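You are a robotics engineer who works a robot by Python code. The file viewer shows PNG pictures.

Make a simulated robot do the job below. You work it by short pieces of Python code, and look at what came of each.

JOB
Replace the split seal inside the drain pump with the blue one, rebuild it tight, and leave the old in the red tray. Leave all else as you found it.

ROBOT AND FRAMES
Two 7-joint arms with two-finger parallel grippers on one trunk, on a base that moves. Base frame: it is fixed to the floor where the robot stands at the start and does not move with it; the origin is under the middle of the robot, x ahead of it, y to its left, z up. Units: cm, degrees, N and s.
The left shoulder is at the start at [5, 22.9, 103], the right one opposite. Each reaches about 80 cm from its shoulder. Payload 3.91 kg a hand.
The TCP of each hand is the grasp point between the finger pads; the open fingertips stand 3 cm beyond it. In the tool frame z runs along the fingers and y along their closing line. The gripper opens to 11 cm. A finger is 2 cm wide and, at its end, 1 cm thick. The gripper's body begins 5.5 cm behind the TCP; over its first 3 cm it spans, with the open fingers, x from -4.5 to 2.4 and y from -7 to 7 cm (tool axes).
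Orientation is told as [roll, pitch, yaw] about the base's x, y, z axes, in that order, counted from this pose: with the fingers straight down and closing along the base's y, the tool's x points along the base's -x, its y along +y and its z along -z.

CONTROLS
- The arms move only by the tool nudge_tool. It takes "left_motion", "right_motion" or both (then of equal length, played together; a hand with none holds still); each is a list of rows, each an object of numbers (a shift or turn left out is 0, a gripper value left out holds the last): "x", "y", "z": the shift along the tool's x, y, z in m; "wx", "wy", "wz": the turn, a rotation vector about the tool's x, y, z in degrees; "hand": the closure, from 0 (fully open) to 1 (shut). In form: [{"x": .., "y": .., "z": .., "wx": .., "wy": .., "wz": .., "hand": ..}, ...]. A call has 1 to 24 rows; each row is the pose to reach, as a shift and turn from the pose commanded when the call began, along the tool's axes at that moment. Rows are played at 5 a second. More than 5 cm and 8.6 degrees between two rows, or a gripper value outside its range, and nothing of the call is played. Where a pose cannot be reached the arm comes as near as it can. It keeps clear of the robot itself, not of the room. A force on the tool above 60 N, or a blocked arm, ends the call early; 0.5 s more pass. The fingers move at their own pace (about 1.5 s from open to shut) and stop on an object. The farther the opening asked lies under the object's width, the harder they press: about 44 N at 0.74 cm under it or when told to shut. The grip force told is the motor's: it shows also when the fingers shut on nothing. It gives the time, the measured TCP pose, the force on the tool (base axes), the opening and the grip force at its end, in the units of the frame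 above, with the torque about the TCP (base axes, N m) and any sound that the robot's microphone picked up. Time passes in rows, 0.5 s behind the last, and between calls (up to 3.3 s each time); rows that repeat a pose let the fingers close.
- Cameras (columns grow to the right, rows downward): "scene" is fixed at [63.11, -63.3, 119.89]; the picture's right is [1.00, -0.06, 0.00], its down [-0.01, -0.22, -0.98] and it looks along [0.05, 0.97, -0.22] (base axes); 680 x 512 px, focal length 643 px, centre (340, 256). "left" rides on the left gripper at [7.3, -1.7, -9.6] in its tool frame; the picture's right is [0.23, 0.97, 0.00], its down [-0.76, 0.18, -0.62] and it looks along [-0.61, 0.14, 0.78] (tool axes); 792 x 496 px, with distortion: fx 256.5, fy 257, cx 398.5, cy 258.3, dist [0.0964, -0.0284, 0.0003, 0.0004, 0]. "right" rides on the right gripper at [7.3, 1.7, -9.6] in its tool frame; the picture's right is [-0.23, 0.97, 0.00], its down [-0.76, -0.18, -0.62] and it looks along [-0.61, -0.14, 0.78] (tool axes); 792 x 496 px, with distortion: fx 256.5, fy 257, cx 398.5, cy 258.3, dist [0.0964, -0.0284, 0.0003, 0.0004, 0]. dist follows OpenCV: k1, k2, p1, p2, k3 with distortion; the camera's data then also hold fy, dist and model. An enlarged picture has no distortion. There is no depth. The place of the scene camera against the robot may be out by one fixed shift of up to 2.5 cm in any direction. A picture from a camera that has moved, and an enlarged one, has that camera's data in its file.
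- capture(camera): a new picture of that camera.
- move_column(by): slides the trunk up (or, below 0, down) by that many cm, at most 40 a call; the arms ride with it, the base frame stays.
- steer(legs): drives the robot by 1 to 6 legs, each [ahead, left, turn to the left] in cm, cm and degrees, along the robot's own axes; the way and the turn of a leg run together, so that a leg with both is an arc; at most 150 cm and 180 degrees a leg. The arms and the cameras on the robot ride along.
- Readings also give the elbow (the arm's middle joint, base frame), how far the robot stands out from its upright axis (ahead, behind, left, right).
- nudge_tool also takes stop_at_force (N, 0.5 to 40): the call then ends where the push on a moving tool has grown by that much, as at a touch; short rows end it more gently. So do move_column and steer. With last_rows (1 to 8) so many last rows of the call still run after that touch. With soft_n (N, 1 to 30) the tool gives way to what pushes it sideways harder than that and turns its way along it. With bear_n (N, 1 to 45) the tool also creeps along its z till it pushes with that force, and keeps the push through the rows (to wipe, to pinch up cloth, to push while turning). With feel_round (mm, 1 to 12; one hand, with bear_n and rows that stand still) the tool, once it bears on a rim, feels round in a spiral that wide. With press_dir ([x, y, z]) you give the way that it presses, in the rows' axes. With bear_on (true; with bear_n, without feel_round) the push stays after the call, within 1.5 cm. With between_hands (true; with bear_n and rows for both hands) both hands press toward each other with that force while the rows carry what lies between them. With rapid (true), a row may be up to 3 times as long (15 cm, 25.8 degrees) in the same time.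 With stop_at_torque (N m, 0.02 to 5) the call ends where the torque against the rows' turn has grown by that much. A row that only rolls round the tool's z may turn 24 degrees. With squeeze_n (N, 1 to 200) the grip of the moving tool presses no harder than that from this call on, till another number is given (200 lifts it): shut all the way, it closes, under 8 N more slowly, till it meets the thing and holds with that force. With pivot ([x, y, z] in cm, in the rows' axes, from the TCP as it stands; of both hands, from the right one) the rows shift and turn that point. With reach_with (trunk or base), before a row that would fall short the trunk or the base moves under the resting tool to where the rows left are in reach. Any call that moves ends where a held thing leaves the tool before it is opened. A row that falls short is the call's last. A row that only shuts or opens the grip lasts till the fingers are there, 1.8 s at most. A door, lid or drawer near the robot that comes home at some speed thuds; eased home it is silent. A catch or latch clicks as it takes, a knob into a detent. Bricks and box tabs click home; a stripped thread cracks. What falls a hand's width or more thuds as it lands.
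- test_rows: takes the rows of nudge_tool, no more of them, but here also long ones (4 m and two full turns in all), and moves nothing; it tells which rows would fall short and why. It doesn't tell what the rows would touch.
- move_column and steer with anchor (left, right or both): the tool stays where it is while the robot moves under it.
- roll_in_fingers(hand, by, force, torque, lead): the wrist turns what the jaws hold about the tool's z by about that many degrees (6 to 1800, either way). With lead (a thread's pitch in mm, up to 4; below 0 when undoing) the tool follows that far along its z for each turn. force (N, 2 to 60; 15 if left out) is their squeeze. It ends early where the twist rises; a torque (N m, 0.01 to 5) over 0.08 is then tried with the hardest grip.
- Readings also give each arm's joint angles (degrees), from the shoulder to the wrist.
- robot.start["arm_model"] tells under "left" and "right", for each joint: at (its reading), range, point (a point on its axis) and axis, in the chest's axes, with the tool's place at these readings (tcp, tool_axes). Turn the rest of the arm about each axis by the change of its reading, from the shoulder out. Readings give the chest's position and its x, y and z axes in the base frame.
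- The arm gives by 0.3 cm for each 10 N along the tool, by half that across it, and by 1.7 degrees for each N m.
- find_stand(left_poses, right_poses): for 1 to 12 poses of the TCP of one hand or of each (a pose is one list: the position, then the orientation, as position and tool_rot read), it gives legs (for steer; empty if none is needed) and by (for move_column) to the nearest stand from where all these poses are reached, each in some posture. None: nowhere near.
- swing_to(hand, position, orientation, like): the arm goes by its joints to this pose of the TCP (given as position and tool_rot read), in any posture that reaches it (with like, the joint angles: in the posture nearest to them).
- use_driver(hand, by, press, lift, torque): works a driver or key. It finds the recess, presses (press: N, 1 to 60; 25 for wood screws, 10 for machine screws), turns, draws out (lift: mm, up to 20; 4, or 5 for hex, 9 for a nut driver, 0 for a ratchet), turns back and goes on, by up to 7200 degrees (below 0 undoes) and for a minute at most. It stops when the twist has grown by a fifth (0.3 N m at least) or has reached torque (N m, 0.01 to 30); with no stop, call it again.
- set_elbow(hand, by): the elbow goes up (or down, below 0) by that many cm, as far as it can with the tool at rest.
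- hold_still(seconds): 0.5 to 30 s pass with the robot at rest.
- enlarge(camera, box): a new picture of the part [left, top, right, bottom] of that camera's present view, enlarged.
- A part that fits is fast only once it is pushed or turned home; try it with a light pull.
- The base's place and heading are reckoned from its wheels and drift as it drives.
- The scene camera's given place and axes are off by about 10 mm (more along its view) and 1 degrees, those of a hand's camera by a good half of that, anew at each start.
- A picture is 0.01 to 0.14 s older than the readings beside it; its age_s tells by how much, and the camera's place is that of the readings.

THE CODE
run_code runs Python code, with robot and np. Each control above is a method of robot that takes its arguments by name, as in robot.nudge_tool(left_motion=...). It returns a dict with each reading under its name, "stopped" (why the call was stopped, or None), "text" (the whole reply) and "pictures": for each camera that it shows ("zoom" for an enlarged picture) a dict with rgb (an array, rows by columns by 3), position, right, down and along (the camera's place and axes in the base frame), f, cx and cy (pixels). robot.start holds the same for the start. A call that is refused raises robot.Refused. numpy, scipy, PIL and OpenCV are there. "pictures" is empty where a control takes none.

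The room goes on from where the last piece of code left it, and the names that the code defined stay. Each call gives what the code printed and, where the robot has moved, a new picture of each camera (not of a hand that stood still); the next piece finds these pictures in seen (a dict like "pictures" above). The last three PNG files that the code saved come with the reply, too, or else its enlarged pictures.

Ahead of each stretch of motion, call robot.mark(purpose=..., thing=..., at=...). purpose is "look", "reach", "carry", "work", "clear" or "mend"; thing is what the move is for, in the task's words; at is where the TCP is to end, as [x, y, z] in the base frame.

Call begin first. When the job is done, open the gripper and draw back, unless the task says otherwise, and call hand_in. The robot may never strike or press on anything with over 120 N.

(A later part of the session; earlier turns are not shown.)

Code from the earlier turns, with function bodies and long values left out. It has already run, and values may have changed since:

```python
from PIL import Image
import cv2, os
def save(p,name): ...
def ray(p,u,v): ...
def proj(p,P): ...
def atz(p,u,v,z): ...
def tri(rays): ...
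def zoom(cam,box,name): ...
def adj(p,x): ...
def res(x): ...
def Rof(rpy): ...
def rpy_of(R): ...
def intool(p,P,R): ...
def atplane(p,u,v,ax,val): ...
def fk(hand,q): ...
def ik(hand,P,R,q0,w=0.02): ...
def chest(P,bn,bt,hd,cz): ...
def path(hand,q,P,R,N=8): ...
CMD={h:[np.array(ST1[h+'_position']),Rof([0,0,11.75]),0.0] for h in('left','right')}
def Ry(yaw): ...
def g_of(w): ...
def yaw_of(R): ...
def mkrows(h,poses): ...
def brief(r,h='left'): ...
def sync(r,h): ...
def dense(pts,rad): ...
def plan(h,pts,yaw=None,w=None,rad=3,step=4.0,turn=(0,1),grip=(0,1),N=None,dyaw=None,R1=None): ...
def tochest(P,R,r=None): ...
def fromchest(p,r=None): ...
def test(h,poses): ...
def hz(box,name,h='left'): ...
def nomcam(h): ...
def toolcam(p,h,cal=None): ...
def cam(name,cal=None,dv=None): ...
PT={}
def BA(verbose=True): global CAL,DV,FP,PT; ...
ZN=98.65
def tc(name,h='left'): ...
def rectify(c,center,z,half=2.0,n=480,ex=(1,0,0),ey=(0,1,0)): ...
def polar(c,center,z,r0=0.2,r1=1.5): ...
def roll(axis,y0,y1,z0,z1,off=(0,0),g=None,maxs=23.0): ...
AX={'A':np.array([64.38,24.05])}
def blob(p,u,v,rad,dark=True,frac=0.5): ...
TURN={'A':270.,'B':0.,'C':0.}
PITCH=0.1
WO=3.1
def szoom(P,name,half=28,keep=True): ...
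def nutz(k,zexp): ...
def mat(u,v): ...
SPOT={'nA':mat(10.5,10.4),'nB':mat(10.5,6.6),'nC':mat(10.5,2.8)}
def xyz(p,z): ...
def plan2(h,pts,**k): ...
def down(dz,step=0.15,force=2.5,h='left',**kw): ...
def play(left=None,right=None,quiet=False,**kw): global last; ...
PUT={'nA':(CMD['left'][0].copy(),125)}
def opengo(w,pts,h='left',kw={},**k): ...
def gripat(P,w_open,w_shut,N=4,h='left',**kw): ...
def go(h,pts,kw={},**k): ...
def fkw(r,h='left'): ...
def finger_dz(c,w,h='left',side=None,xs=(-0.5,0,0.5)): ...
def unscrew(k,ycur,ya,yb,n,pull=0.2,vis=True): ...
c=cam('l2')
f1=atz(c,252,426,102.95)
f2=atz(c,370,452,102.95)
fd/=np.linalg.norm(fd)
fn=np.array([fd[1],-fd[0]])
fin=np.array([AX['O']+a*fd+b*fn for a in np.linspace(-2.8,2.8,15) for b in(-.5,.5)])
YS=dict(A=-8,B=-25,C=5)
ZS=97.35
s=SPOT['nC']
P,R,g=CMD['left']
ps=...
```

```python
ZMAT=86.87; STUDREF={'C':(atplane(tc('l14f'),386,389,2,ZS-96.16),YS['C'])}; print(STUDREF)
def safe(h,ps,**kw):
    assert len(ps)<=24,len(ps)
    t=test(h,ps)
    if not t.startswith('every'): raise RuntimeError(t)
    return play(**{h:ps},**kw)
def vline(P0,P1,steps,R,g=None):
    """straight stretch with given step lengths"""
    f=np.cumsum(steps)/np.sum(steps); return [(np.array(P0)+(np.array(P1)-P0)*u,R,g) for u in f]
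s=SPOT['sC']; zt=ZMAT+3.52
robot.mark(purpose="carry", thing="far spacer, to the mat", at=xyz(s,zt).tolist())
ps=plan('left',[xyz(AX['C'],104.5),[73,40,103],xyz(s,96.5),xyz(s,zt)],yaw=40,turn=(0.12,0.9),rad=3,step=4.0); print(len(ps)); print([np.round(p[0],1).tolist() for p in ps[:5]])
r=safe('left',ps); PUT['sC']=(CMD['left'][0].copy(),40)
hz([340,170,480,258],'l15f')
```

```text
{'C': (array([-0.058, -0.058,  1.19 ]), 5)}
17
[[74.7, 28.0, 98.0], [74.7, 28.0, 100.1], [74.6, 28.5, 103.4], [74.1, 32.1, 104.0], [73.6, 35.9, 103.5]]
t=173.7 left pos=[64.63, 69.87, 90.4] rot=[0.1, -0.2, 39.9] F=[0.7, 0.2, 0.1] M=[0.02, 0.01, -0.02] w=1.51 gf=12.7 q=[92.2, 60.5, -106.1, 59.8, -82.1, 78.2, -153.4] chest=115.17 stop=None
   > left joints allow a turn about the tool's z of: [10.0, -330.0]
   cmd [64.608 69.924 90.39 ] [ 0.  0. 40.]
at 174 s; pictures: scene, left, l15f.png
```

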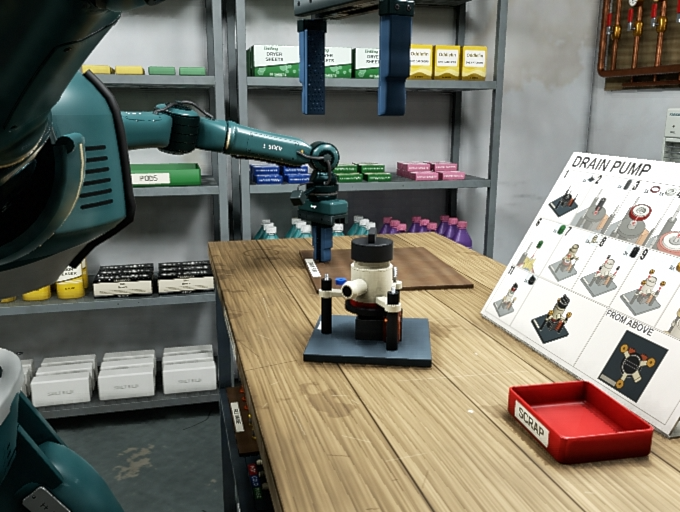

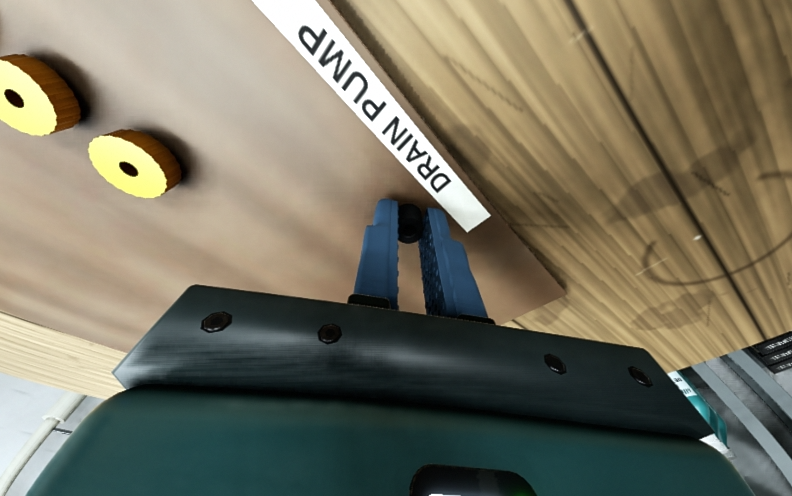

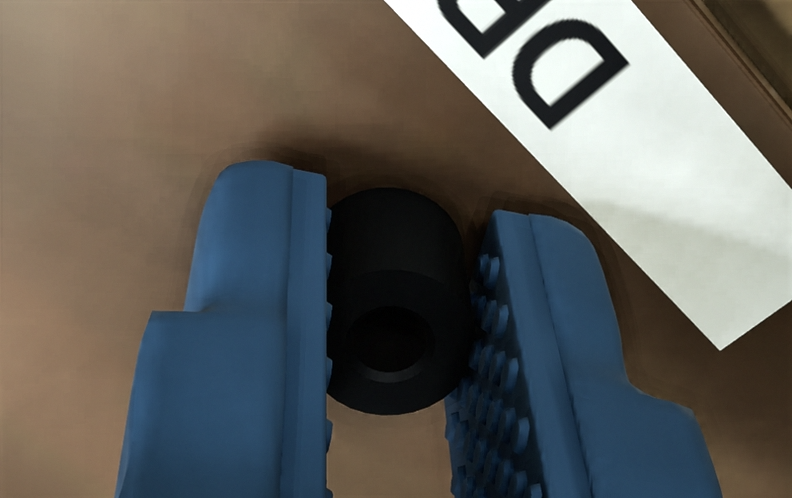

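```python
c=szoom(xyz(SPOT['sC'],88),'s15',half=20); print(finger_dz(c,1.51))
def overlay(c,name,polys,col=(255,0,255)):
    im=np.ascontiguousarray(c['rgb'].copy())
    for P in polys: cv2.polylines(im,[np.round(proj(c,P)*16).astype(np.int32)],False,col,1,cv2.LINE_AA,4)
    Image.fromarray(im).save(name+'.png')
def circ(cxy,z,r,n=60): t=np.linspace(0,2*np.pi,n); return np.c_[cxy[0]+r*np.cos(t),cxy[1]+r*np.sin(t),0*t+z]
overlay(c,'s15',[circ(SPOT['sC'],ZMAT,0.78)])
```

```text
[0.0, 0.0, -0.15]
at 174 s; pictures: s15.png
```

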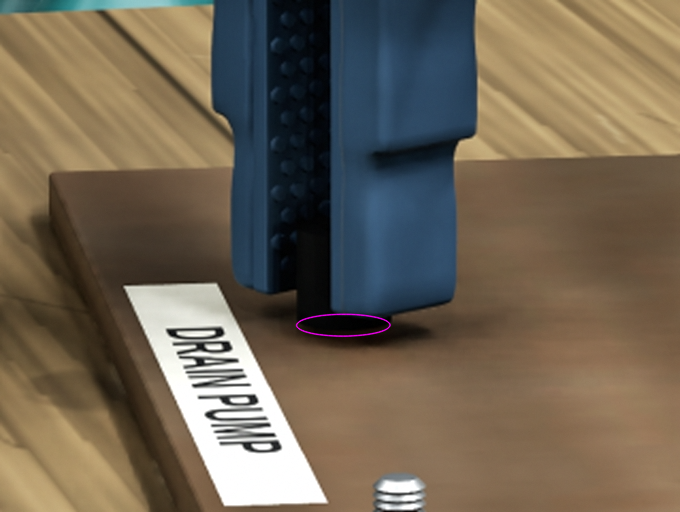

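```python
def leave_and_grip(w0,pts,w1,wshut,sq,h='left',**k):
    P,R,g=CMD[h]; CMD[h][2]=g_of(w0)
    ps=[(P.copy(),R,g_of(w0))]+plan(h,pts,w=w1,grip=(0.3,0.7),**k)
    if wshut is not None: ps+=[(ps[-1][0],ps[-1][1],g_of(wshut))]
    print(len(ps),'rows'); return safe(h,ps,**({'squeeze_n':sq} if sq else {}))
s=SPOT['sC']
robot.mark(purpose="reach", thing="right-hand spacer of the drain pump", at=xyz(AX['B'],ZS).tolist())
r=leave_and_grip(2.8,[xyz(s,97),[70.5,36,108.5],xyz(AX['B'],108.5),xyz(AX['B'],ZS)],2.8,0.6,15,yaw=YS['B'],turn=(0.12,0.85),rad=3.5,step=4.8)
hz([340,170,480,258],'l16f'); szoom(xyz(AX['B'],96),'s16',half=30)
```

```text
20 rows
t=179.4 left pos=[72.98, 17.0, 97.3] rot=[0.1, 0.3, -24.8] F=[0.6, -0.2, -0.5] M=[-0.01, -0.02, 0.02] w=1.52 gf=12.6 q=[98.2, 7.9, -99.1, 77.0, -80.3, 84.3, -148.7] chest=115.01 stop=None
   > left joints allow a turn about the tool's z of: [20.0, -340.0]
   cmd [72.97 17.05 97.35] [  0.   0. -25.]
at 179 s; pictures: scene, left, l16f.png, s16.png
```

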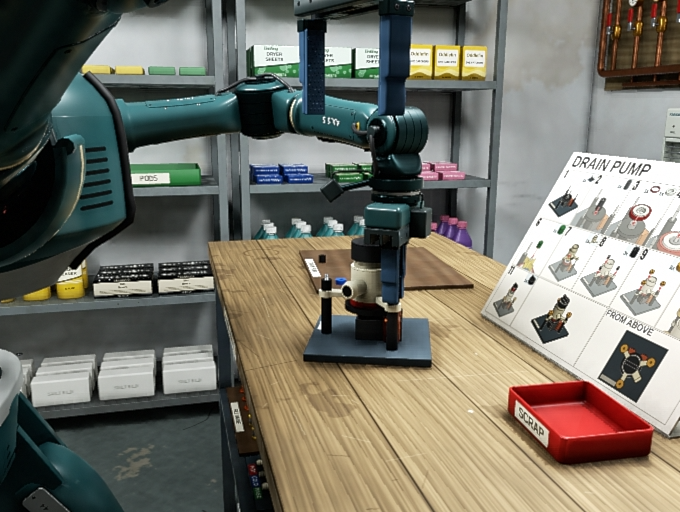

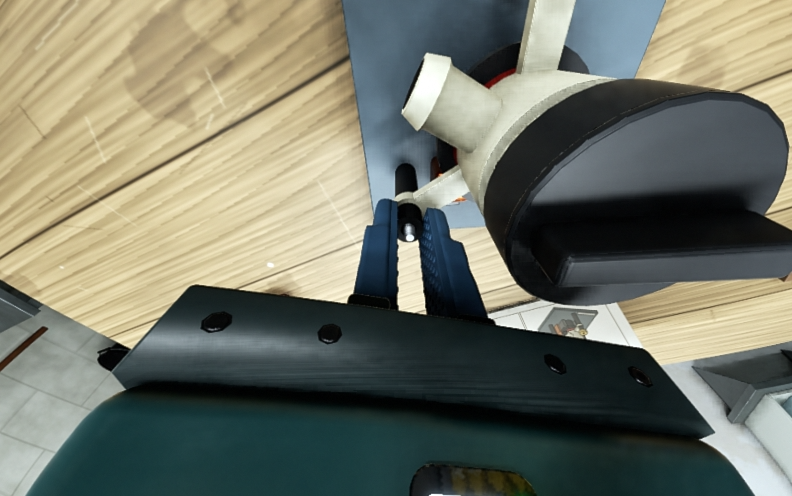

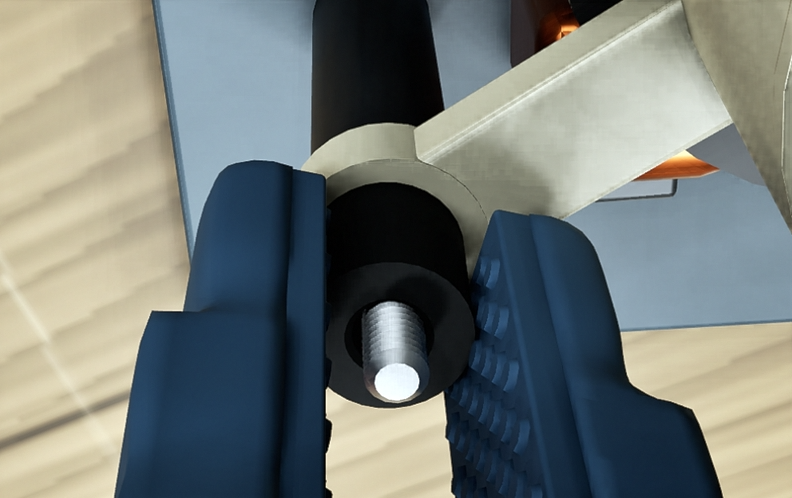

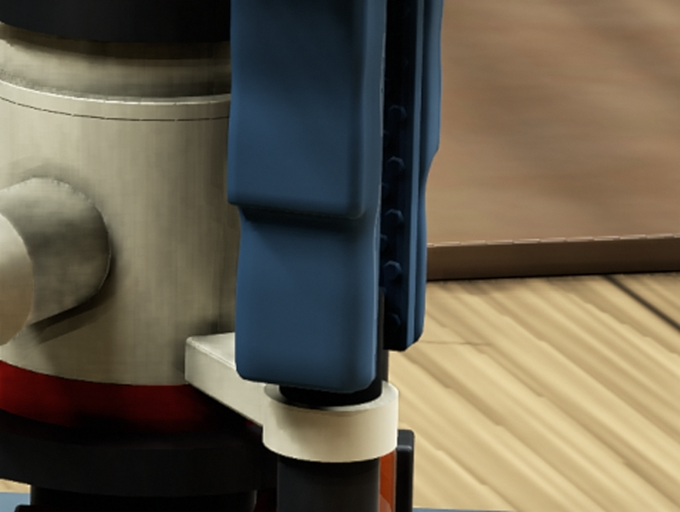

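```python
STUDREF['B']=(atplane(tc('l16f'),397,382,2,ZS-96.16),YS['B']); print(STUDREF)
s=SPOT['sB']
robot.mark(purpose="carry", thing="right-hand spacer, to the mat", at=xyz(s,zt).tolist())
ps=plan('left',[xyz(AX['B'],108.8),[71.5,32,108.8],xyz(s,97),xyz(s,zt)],yaw=40,turn=(0.1,0.9),rad=3,step=4.4); print(len(ps))
r=safe('left',ps); PUT['sB']=(CMD['left'][0].copy(),40)
```

```text
{'C': (array([-0.058, -0.058,  1.19 ]), 5), 'B': (array([0.035, 0.019, 1.19 ]), -25)}
19
t=183.7 left pos=[68.76, 66.76, 90.44] rot=[-0.1, 0.1, 39.9] F=[0.2, 0.4, 0.5] M=[-0.04, -0.02, 0.03] w=1.51 gf=13.1 q=[90.7, 53.0, -104.2, 54.6, -81.4, 79.2, -151.1] chest=115.0 stop=None
   > left joints allow a turn about the tool's z of: [20.0, -320.0]
   cmd [68.785 66.883 90.39 ] [ 0.  0. 40.]
at 184 s; pictures: scene, left
```

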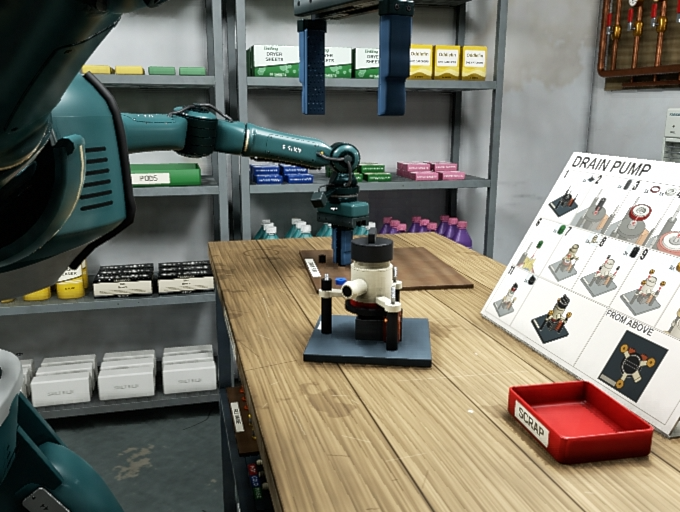

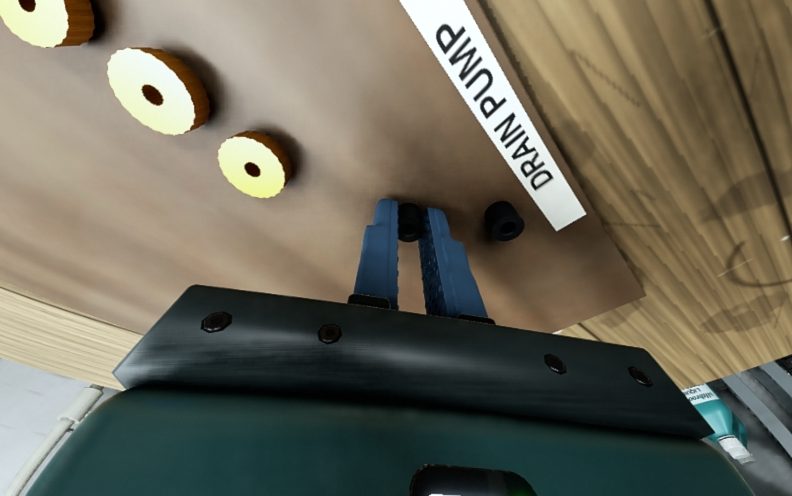

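```python
s=SPOT['sB']
robot.mark(purpose="reach", thing="near spacer of the drain pump", at=xyz(AX['A'],ZS).tolist())
r=leave_and_grip(2.8,[xyz(s,96.5),[64.5,36,103.5],xyz(AX['A'],103.5),xyz(AX['A'],ZS)],2.8,0.6,15,yaw=YS['A'],turn=(0.12,0.85),rad=3,step=4.5)
hz([340,170,480,258],'l17f')
```

```text
17 rows
t=188.7 left pos=[64.42, 24.08, 97.22] rot=[-0.1, -0.1, -7.7] F=[-0.2, -0.4, 0.5] M=[0.0, 0.0, -0.02] w=1.54 gf=12.4 q=[102.3, 27.4, -101.8, 105.7, -81.0, 81.2, -123.1] chest=114.97 stop=None
   > left joints allow a turn about the tool's z of: [50.0, -320.0]
   cmd [64.37 24.04 97.35] [ 0.  0. -8.]
at 189 s; pictures: scene, left, l17f.png
```

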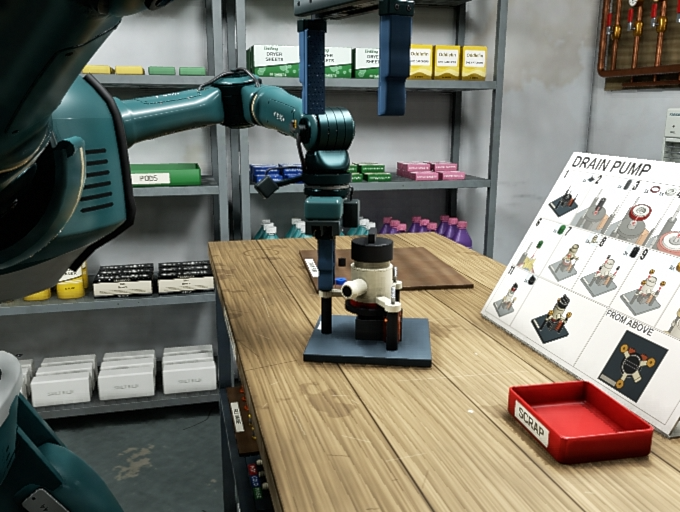

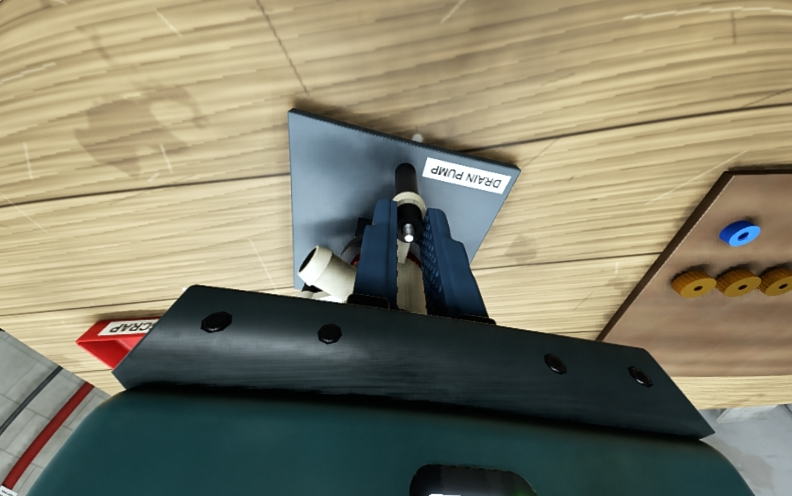

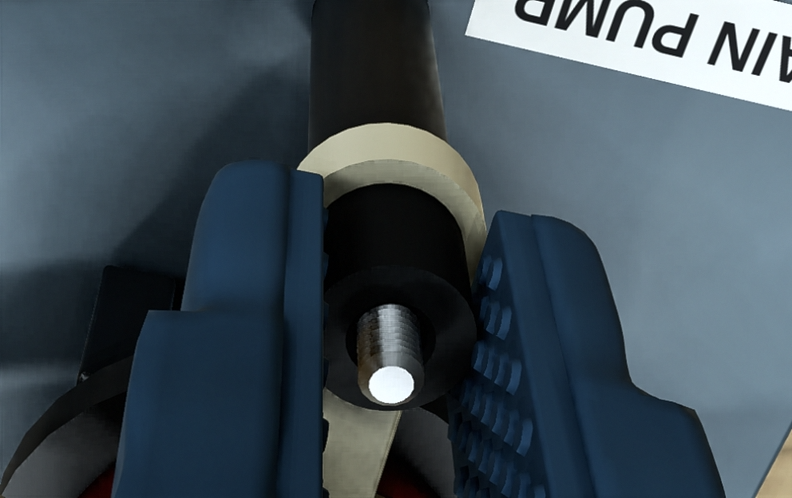

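```python
STUDREF['A']=(atplane(tc('l17f'),391.5,385,2,ZS-96.16),YS['A']); print(STUDREF)
s=SPOT['sA']
robot.mark(purpose="carry", thing="near spacer, to the mat", at=xyz(s,zt).tolist())
ps=plan('left',[xyz(AX['A'],104),[64.4,36,103],xyz(s,96.5),xyz(s,zt)],yaw=40,turn=(0.12,0.9),rad=3,step=4.0); print(len(ps))
r=safe('left',ps); PUT['sA']=(CMD['left'][0].copy(),40)
szoom(xyz(AX['O'],96),'s18',half=70)
```

```text
{'C': (array([-0.058, -0.058,  1.19 ]), 5), 'B': (array([0.035, 0.019, 1.19 ]), -25), 'A': (array([-0.006, -0.021,  1.19 ]), -8)}
17
t=192.5 left pos=[64.78, 65.86, 90.35] rot=[-0.2, 0.0, 40.0] F=[0.1, 0.2, 0.9] M=[-0.03, 0.01, 0.03] w=1.54 gf=11.3 q=[92.9, 62.0, -105.8, 69.5, -83.8, 78.0, -145.1] chest=115.07 stop=None
   > left joints allow a turn about the tool's z of: [20.0, -320.0]
   cmd [64.869 65.927 90.39 ] [ 0.  0. 40.]
at 193 s; pictures: scene, left, s18.png
```

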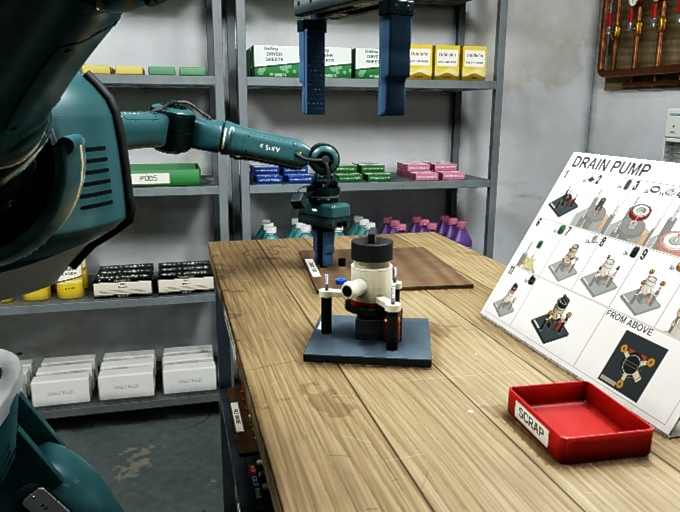

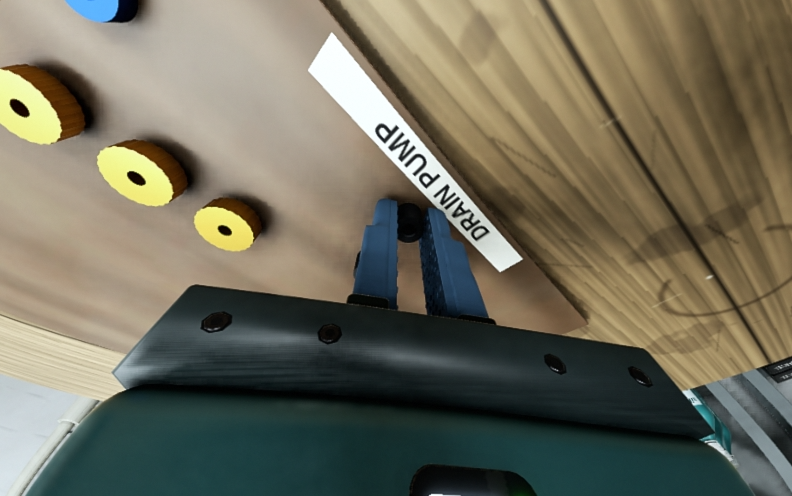

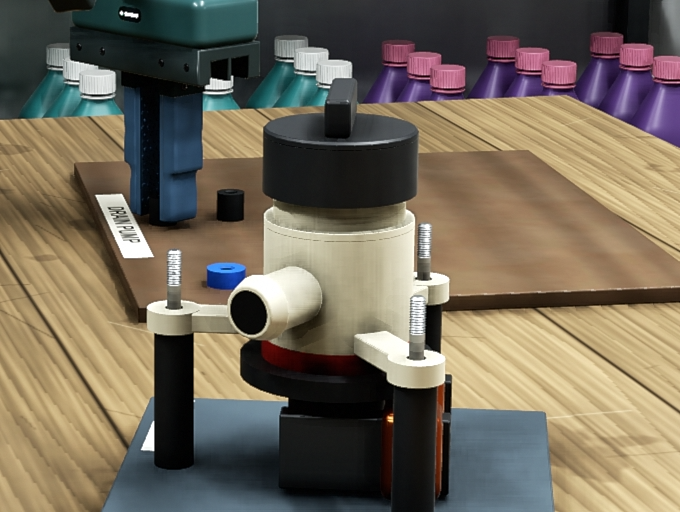

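```python
c=cam('s18')
for nm,a,b in(('cap',(263,160),(418,160)),('body',(264,260),(415,260))):
    p,q=atplane(c,*a,1,23.1),atplane(c,*b,1,23.1); print(nm,p,q,np.linalg.norm(p-q))
s=SPOT['sA']; ZH=98.6
robot.mark(purpose="reach", thing="housing of the drain pump", at=xyz(AX['O'],ZH).tolist())
P,R,g=CMD['left']; CMD['left'][2]=g_of(2.8)
ps=[(P.copy(),R,g_of(2.8))]+plan('left',[xyz(s,97.5),[69.5,36,109],xyz(AX['O'],109),xyz(AX['O'],ZH)],w=7.6,grip=(0.12,0.6),yaw=51,turn=(0.12,0.8),rad=3,step=4.0)
ps+=[(ps[-1][0],ps[-1][1],g_of(4.8))]; print(len(ps))
r=safe('left',ps,squeeze_n=25)
hz([200,60,620,320],'l19'); szoom(xyz(AX['O'],96),'s19',half=70)
```

```text
cap [67.651 23.1   99.904] [73.563 23.1   99.862] 5.912486284750456
body [67.718 23.1   95.98 ] [73.535 23.1   95.927] 5.8168731636621365
21
t=198.4 left pos=[70.72, 23.02, 98.59] rot=[0.1, -0.1, 50.9] F=[0.2, -0.7, 0.3] M=[-0.03, -0.03, -0.01] w=5.86 gf=25.8 q=[103.2, 19.2, -103.0, 88.4, -77.3, 82.2, -73.9] chest=114.89 stop=None
   > left joints allow a turn about the tool's z of: [100.0, -270.0]
   cmd [70.673 23.03  98.6  ] [ 0.  0. 51.]
at 198 s; pictures: scene, left, l19.png, s19.png
```

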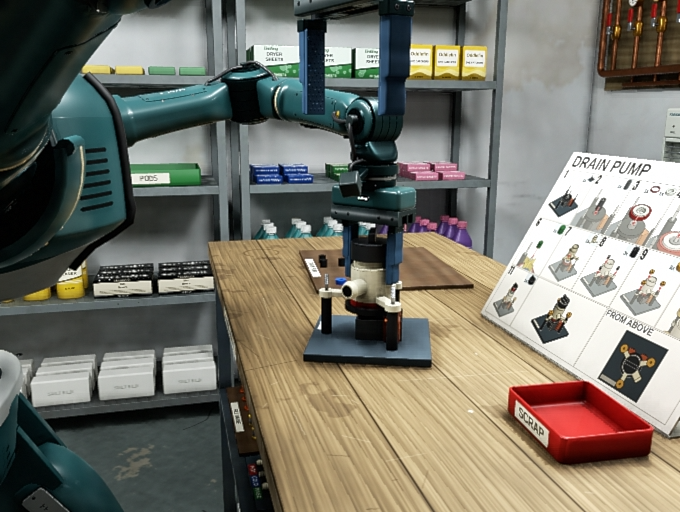

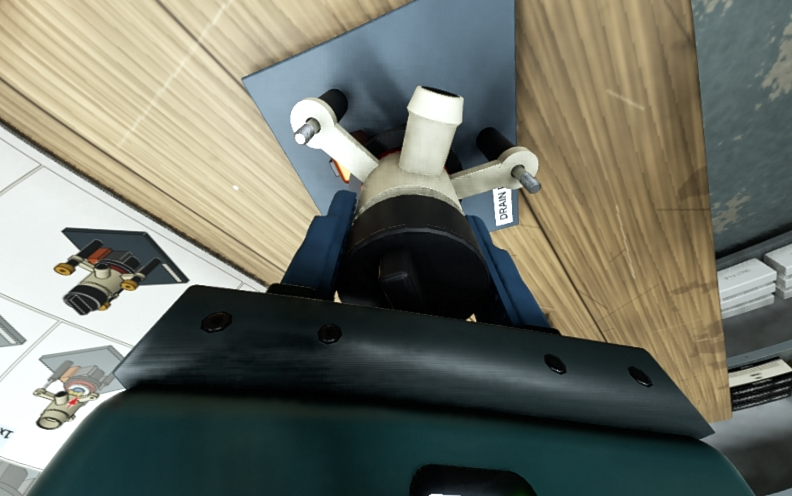

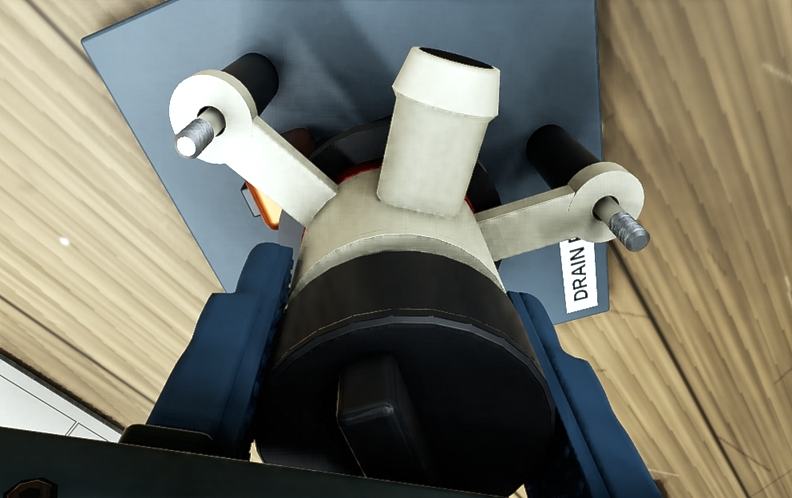

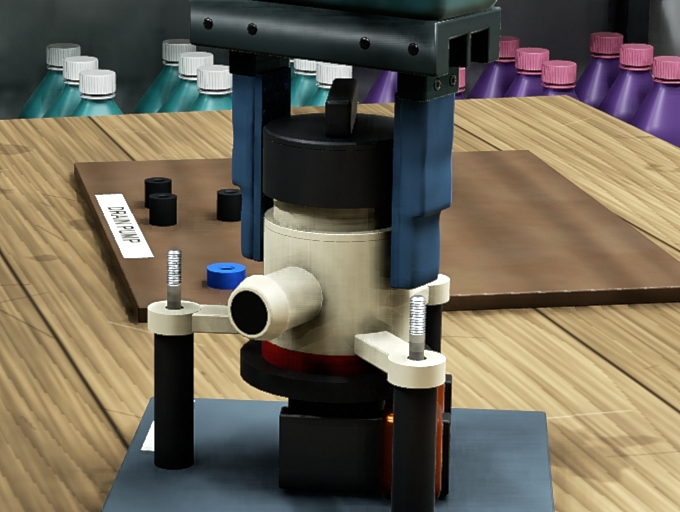

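```python
BOXB=[255,80,385,162]; BOXA=[455,128,585,210]
hz(BOXB,'refB'); hz(BOXA,'refA')
robot.mark(purpose="carry", thing="housing of the drain pump, off its studs", at=xyz(AX['O'],ZH+6.5).tolist())
P0=CMD['left'][0].copy()
r=play(left=vline(P0,P0+[0,0,6.5],[.3,.5]+[.5]*11,Ry(51)),stop_at_force=15)
szoom(xyz(AX['O'],97),'s20',half=60); hz(BOXB,'upB'); hz(BOXA,'upA')
```

```text
t=201.4 left pos=[70.68, 23.16, 104.87] rot=[0.0, -0.1, 50.9] F=[-1.3, 0.1, -1.0] M=[0.03, -0.03, 0.0] w=5.84 gf=25.9 q=[109.3, 18.9, -99.8, 85.9, -71.7, 88.3, -75.7] chest=114.68 stop=None
   > left joints allow a turn about the tool's z of: [100.0, -270.0]
   cmd [ 70.673  23.03  105.1  ] [ 0.  0. 51.]
at 201 s; pictures: scene, left, s20.png, upB.png, upA.png
```

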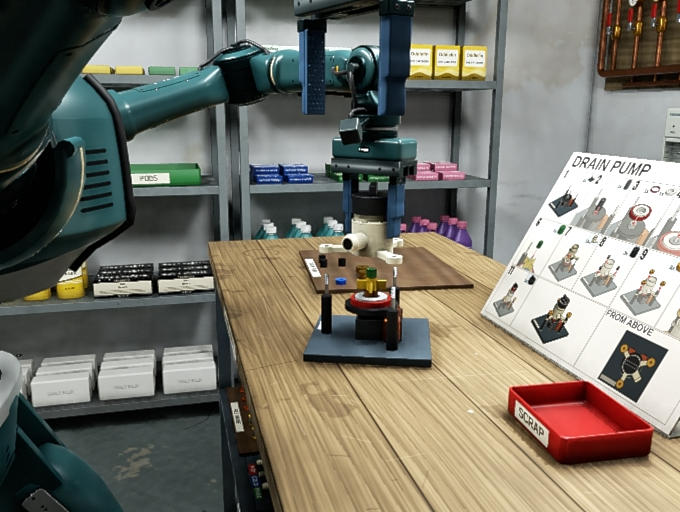

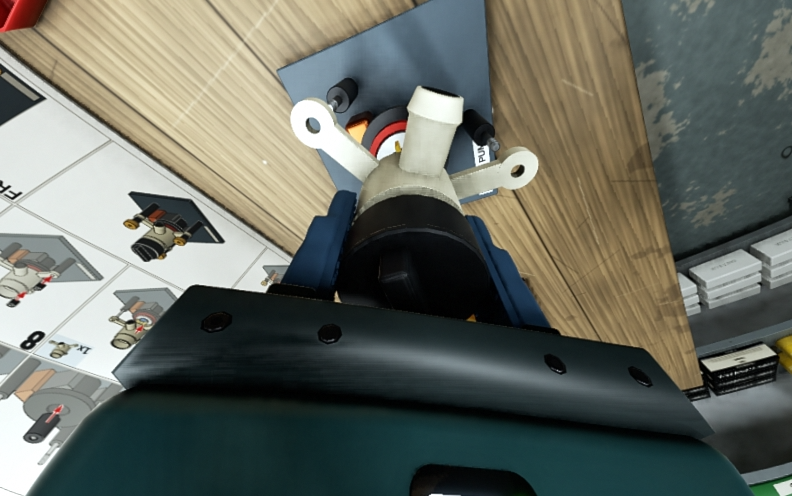

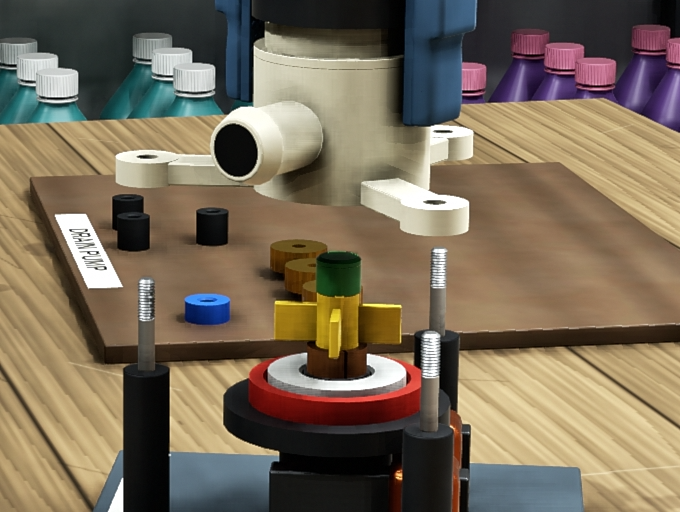

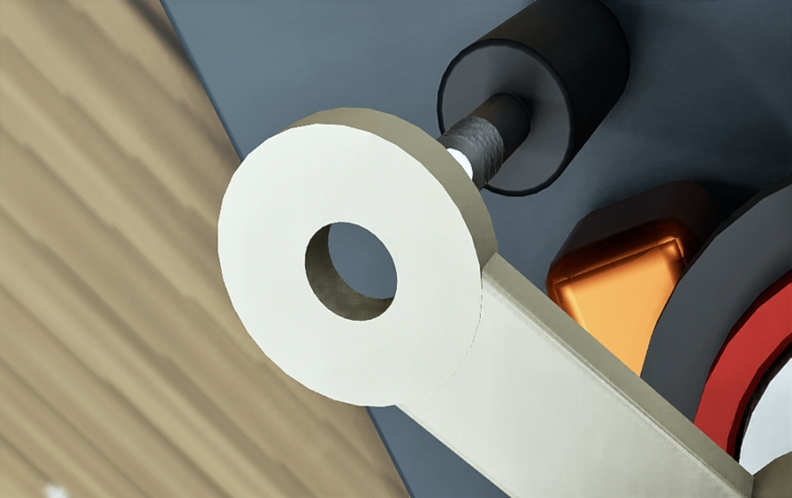

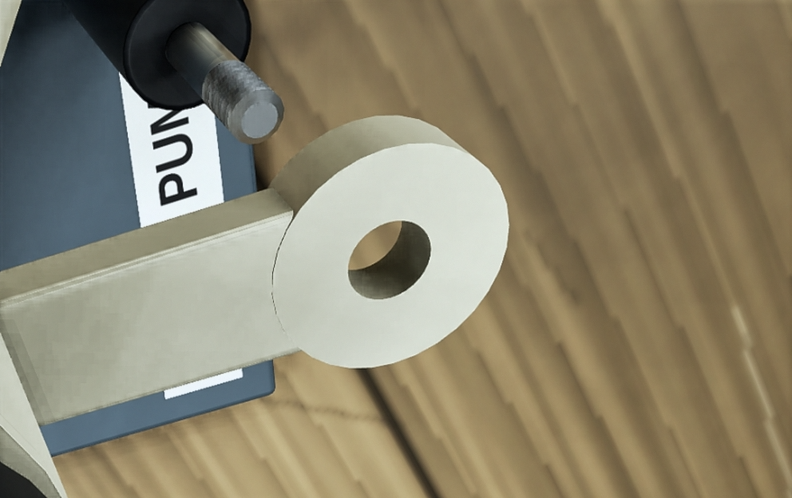

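```python
SPOT['H']=np.array([58.5,40.5]); s=SPOT['H']
robot.mark(purpose="carry", thing="housing of the drain pump, to the bench", at=xyz(s,91.9).tolist())
ps=plan('left',[xyz(s,105.1),xyz(s,91.9)],rad=5,step=3.0); print(len(ps))
r=safe('left',ps)
szoom(xyz(AX['O'],95),'s21',half=26); szoom(xyz(s,89),'s21h',half=70)
```

```text
14
t=204.7 left pos=[58.58, 40.62, 91.83] rot=[0.0, -0.1, 50.9] F=[0.3, 0.2, -1.7] M=[-0.02, 0.02, 0.03] w=5.84 gf=25.8 q=[100.9, 58.4, -110.8, 118.5, -90.5, 77.4, -81.7] chest=114.64 stop=None
   > left joints allow a turn about the tool's z of: [90.0, -250.0]
   cmd [58.5 40.5 91.9] [ 0.  0. 51.]
at 205 s; pictures: scene, left, s21.png, s21h.png
```

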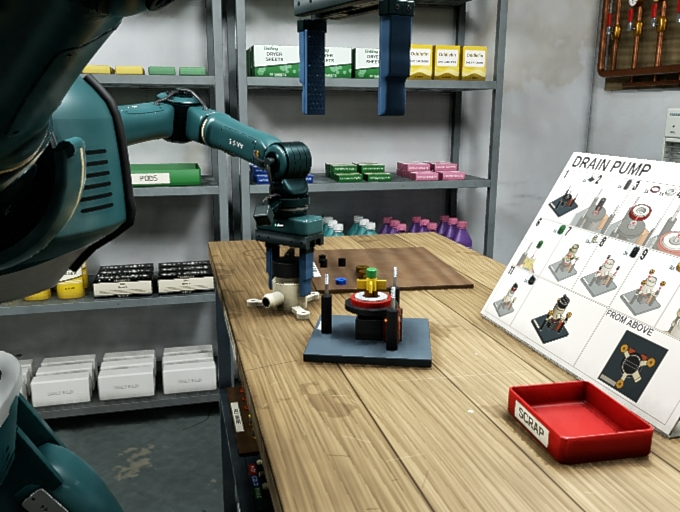

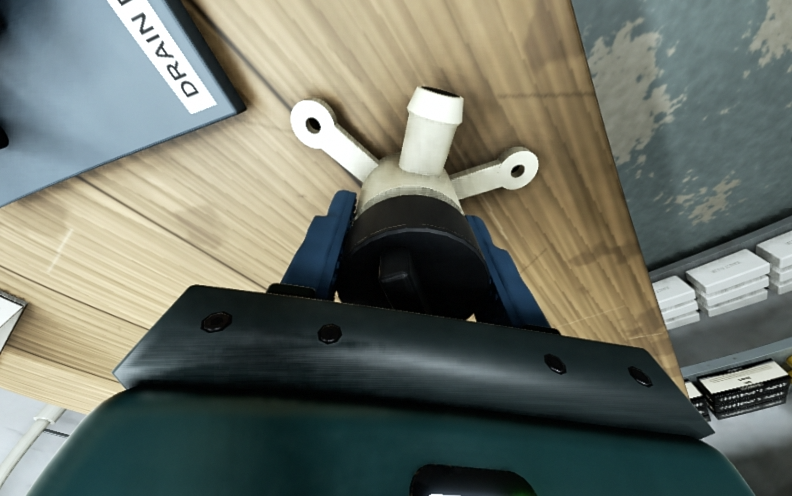

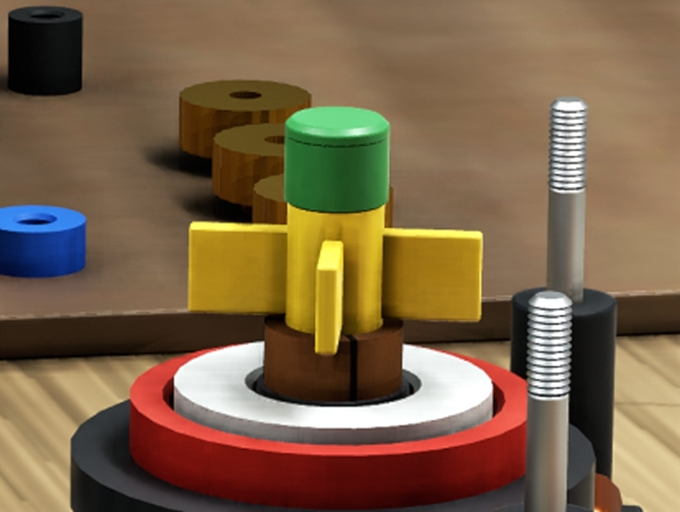

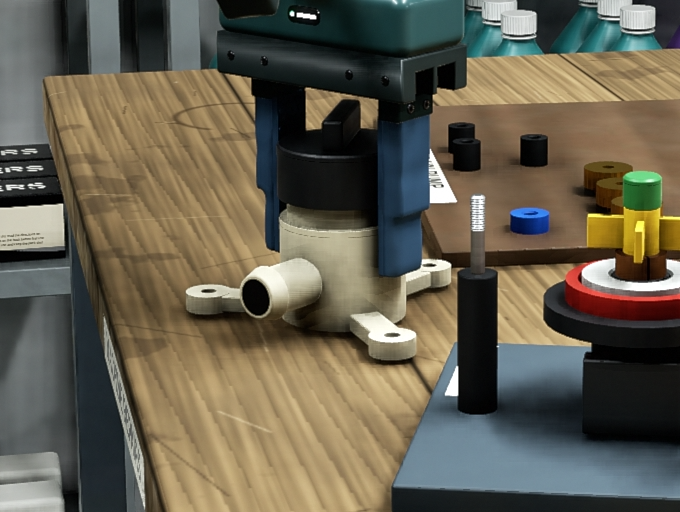

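```python
P0=CMD['left'][0].copy(); r=play(left=[(P0-[0,0,0.13],Ry(51),None)])
c=cam('s21'); yO=23.1
def sp(u,v,dy=0): return atplane(c,u,v,1,yO+dy)
for nm,a,b in(('green',(285,170),(390,170)),('hub',(288,260),(384,260)),('blades',(190,265),(482,275)),('seal',(265,355),(403,355)),('white',(174,385),(493,390)),('whitehole',(246,383),(422,386)),('red',(130,410),(536,415))):
    print(nm,(sp(*a)+sp(*b))/2,np.linalg.norm(sp(*a)-sp(*b)))
print('green top',sp(338,120),'green bottom',sp(337,212,-.73),'hub bottom',sp(345,333,-.67),'seal bottom',sp(333,402,-.96),'white top',sp(333,427,-2.2))
print('blade top',sp(190,225,.3),sp(482,234,-.3),'blade bottom',sp(190,309,.3),sp(482,320,-.3),'front blade',sp(325,267,-2.0),sp(325,354,-2.0))
print('studs',atplane(c,568,101,1,28.05),atplane(c,549,296,1,17.15), 'post top',atplane(c,565,303,1,28.05))
```

```text
t=205.2 left pos=[58.59, 40.51, 91.7] rot=[0.1, -0.1, 50.9] F=[0.1, -0.4, -1.5] M=[0.01, 0.04, -0.01] w=5.84 gf=25.6 q=[100.8, 58.4, -110.8, 118.5, -90.6, 77.3, -81.7] chest=114.64 stop=None
   > left joints allow a turn about the tool's z of: [90.0, -250.0]
   cmd [58.5  40.5  91.77] [ 0.  0. 51.]
green [70.601 23.1   96.363] 1.500808419059947
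hub [70.599 23.1   95.035] 1.3767029311365089
blades [70.604 23.1   94.887] 4.195240344526807
seal [70.591 23.1   93.623] 1.98592747528555
white [70.593 23.1   93.138] 4.59866005215572
whitehole [70.598 23.1   93.183] 2.5370769148893046
red [70.593 23.1   92.764] 5.857452042719712
green top [70.597 23.1   97.097] green bottom [70.53 22.37 95.94] hub bottom [70.676 22.43  94.143] seal bottom [70.491 22.14  93.21 ] white top [70.372 20.9   93.217]
blade top [68.525 23.4   95.491] [72.65  22.8   95.481] blade bottom [68.537 23.4   94.244] [72.675 22.8   94.209] front blade [70.247 21.1   95.487] [70.264 21.1   94.224]
studs [74.558 28.05  96.113] [72.867 17.15  96.152] post top [74.585 28.05  92.959]
at 205 s; pictures: scene
```

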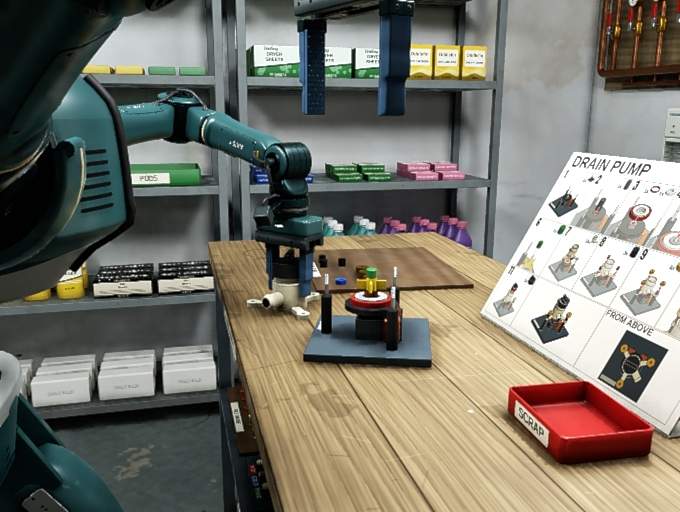

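```python
r=down(0.6,step=0.1,force=2.5)
c=szoom(xyz(SPOT['H'],92),'s22',half=50); print(finger_dz(c,5.84))
```

```text
t=206.6 left pos=[58.57, 40.58, 91.77] rot=[0.1, -0.1, 50.9] F=[-0.4, -1.2, 0.1] M=[-0.01, -0.03, 0.01] w=5.84 gf=25.9 q=[100.6, 58.4, -110.8, 118.4, -90.8, 77.2, -81.7] chest=114.64 stop=stopped in row 4 (left hand): the force on the tool changed by as much as was asked; the commanded pose now lies on the row's line, as far along as the tool got
   > left joints allow a turn about the tool's z of: [90.0, -250.0]
   > stopped in row 4 (left hand): the force on the tool changed by as much as was asked; the commanded pose now lies on the row's line, as far along as the tool got
   cmd [58.5  40.5  91.77] [ 0.  0. 51.]
[-0.12, -0.13, -0.14]
at 207 s; pictures: scene, s22.png
```

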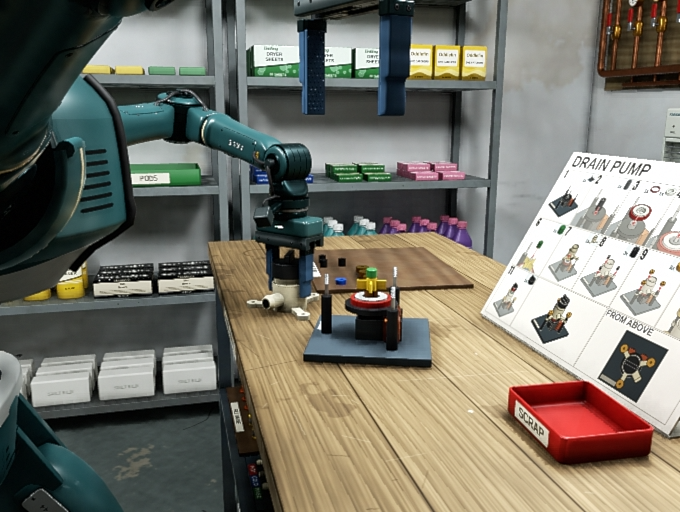

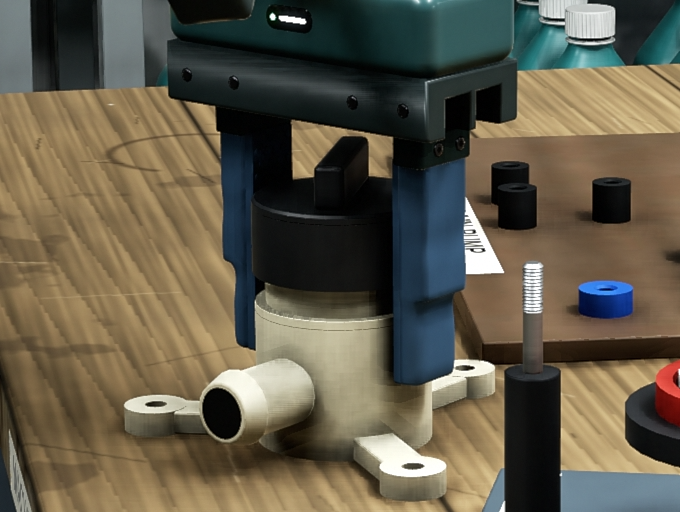

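```python
CMD['left'][0][2]=91.67; PUT['H']=(CMD['left'][0].copy(),51); s=SPOT['H']; ZG=99.05; YI=82
robot.mark(purpose="reach", thing="green cap on the pump's shaft", at=xyz(AX['O'],ZG).tolist())
P,R,g=CMD['left']; CMD['left'][2]=g_of(7.4)
ps=[(P.copy(),R,g_of(7.4))]+plan('left',[xyz(s,104),xyz(AX['O'],104),xyz(AX['O'],ZG)],w=3.0,grip=(0.3,0.75),yaw=YI,turn=(0.3,0.85),rad=3,step=3.2)
ps+=[(ps[-1][0],ps[-1][1],g_of(0.6))]; print(len(ps))
r=safe('left',ps,squeeze_n=35)
hz([340,170,480,258],'l23f'); c=szoom(xyz(AX['O'],96),'s23',half=26)
```

```text
17
t=211.3 left pos=[70.71, 22.95, 98.96] rot=[-0.1, -0.2, 82.1] F=[-0.1, 0.1, 0.2] M=[0.02, 0.0, 0.01] w=1.42 gf=32.6 q=[105.2, 19.0, -104.6, 88.4, -75.5, 81.2, -43.1] chest=114.66 stop=None
   > left joints allow a turn about the tool's z of: [130.0, -230.0]
   cmd [70.673 23.03  99.05 ] [ 0.  0. 82.]
at 211 s; pictures: scene, left, l23f.png, s23.png
```

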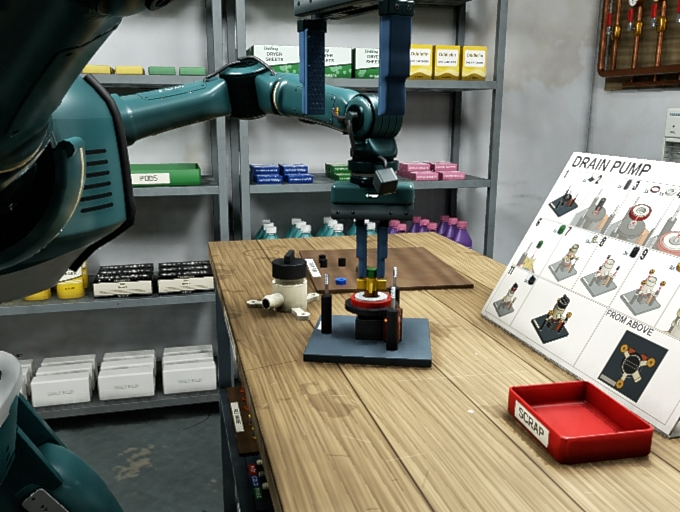

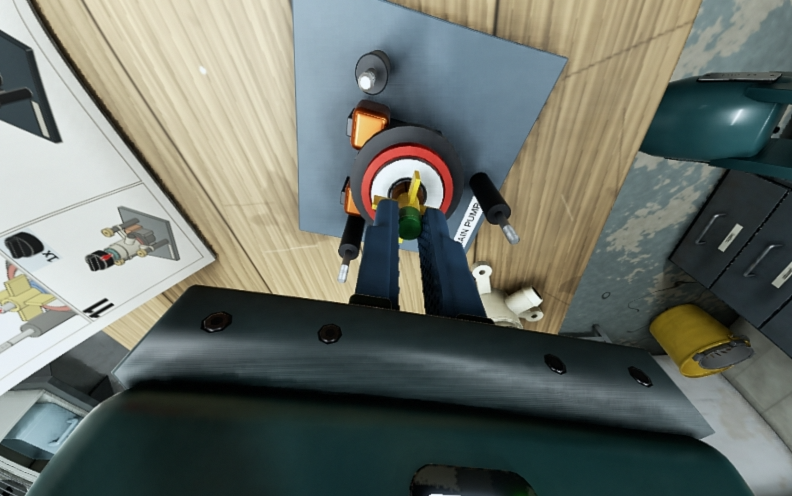

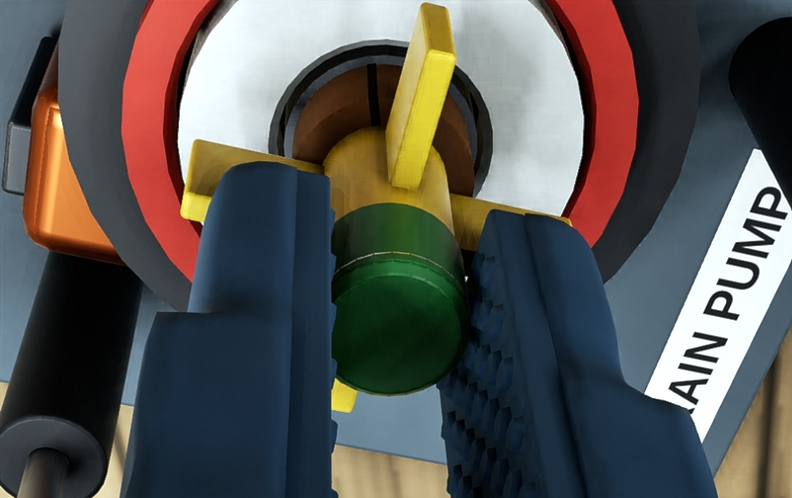

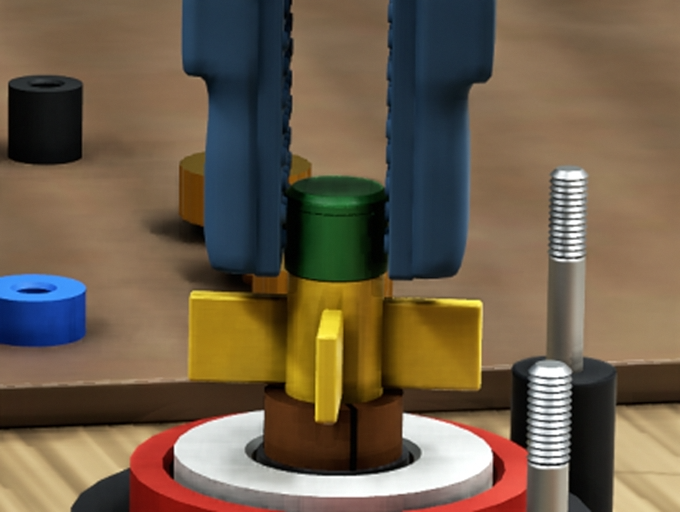

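```python
robot.mark(purpose="work", thing="green cap, pulled off the shaft", at=xyz(AX['O'],ZG+2.2).tolist())
P0=CMD['left'][0].copy()
r=play(left=vline(P0,P0+[0,0,2.2],[.12]*6+[.2,.3,.4,.4,.2],Ry(YI)),stop_at_force=15)
hz([340,170,480,258],'l24f'); c=szoom(xyz(AX['O'],96),'s24',half=26)
```

```text
t=213.9 left pos=[70.54, 22.94, 101.26] rot=[-0.1, -0.2, 82.1] F=[-0.2, -0.1, 0.6] M=[-0.03, -0.03, 0.0] w=1.42 gf=32.5 q=[107.0, 19.1, -103.2, 88.1, -73.9, 83.5, -43.4] chest=114.66 stop=None
   > left joints allow a turn about the tool's z of: [130.0, -240.0]
   > heard: pop
   cmd [ 70.673  23.03  101.25 ] [ 0.  0. 82.]
at 214 s; pictures: scene, left, l24f.png, s24.png
```

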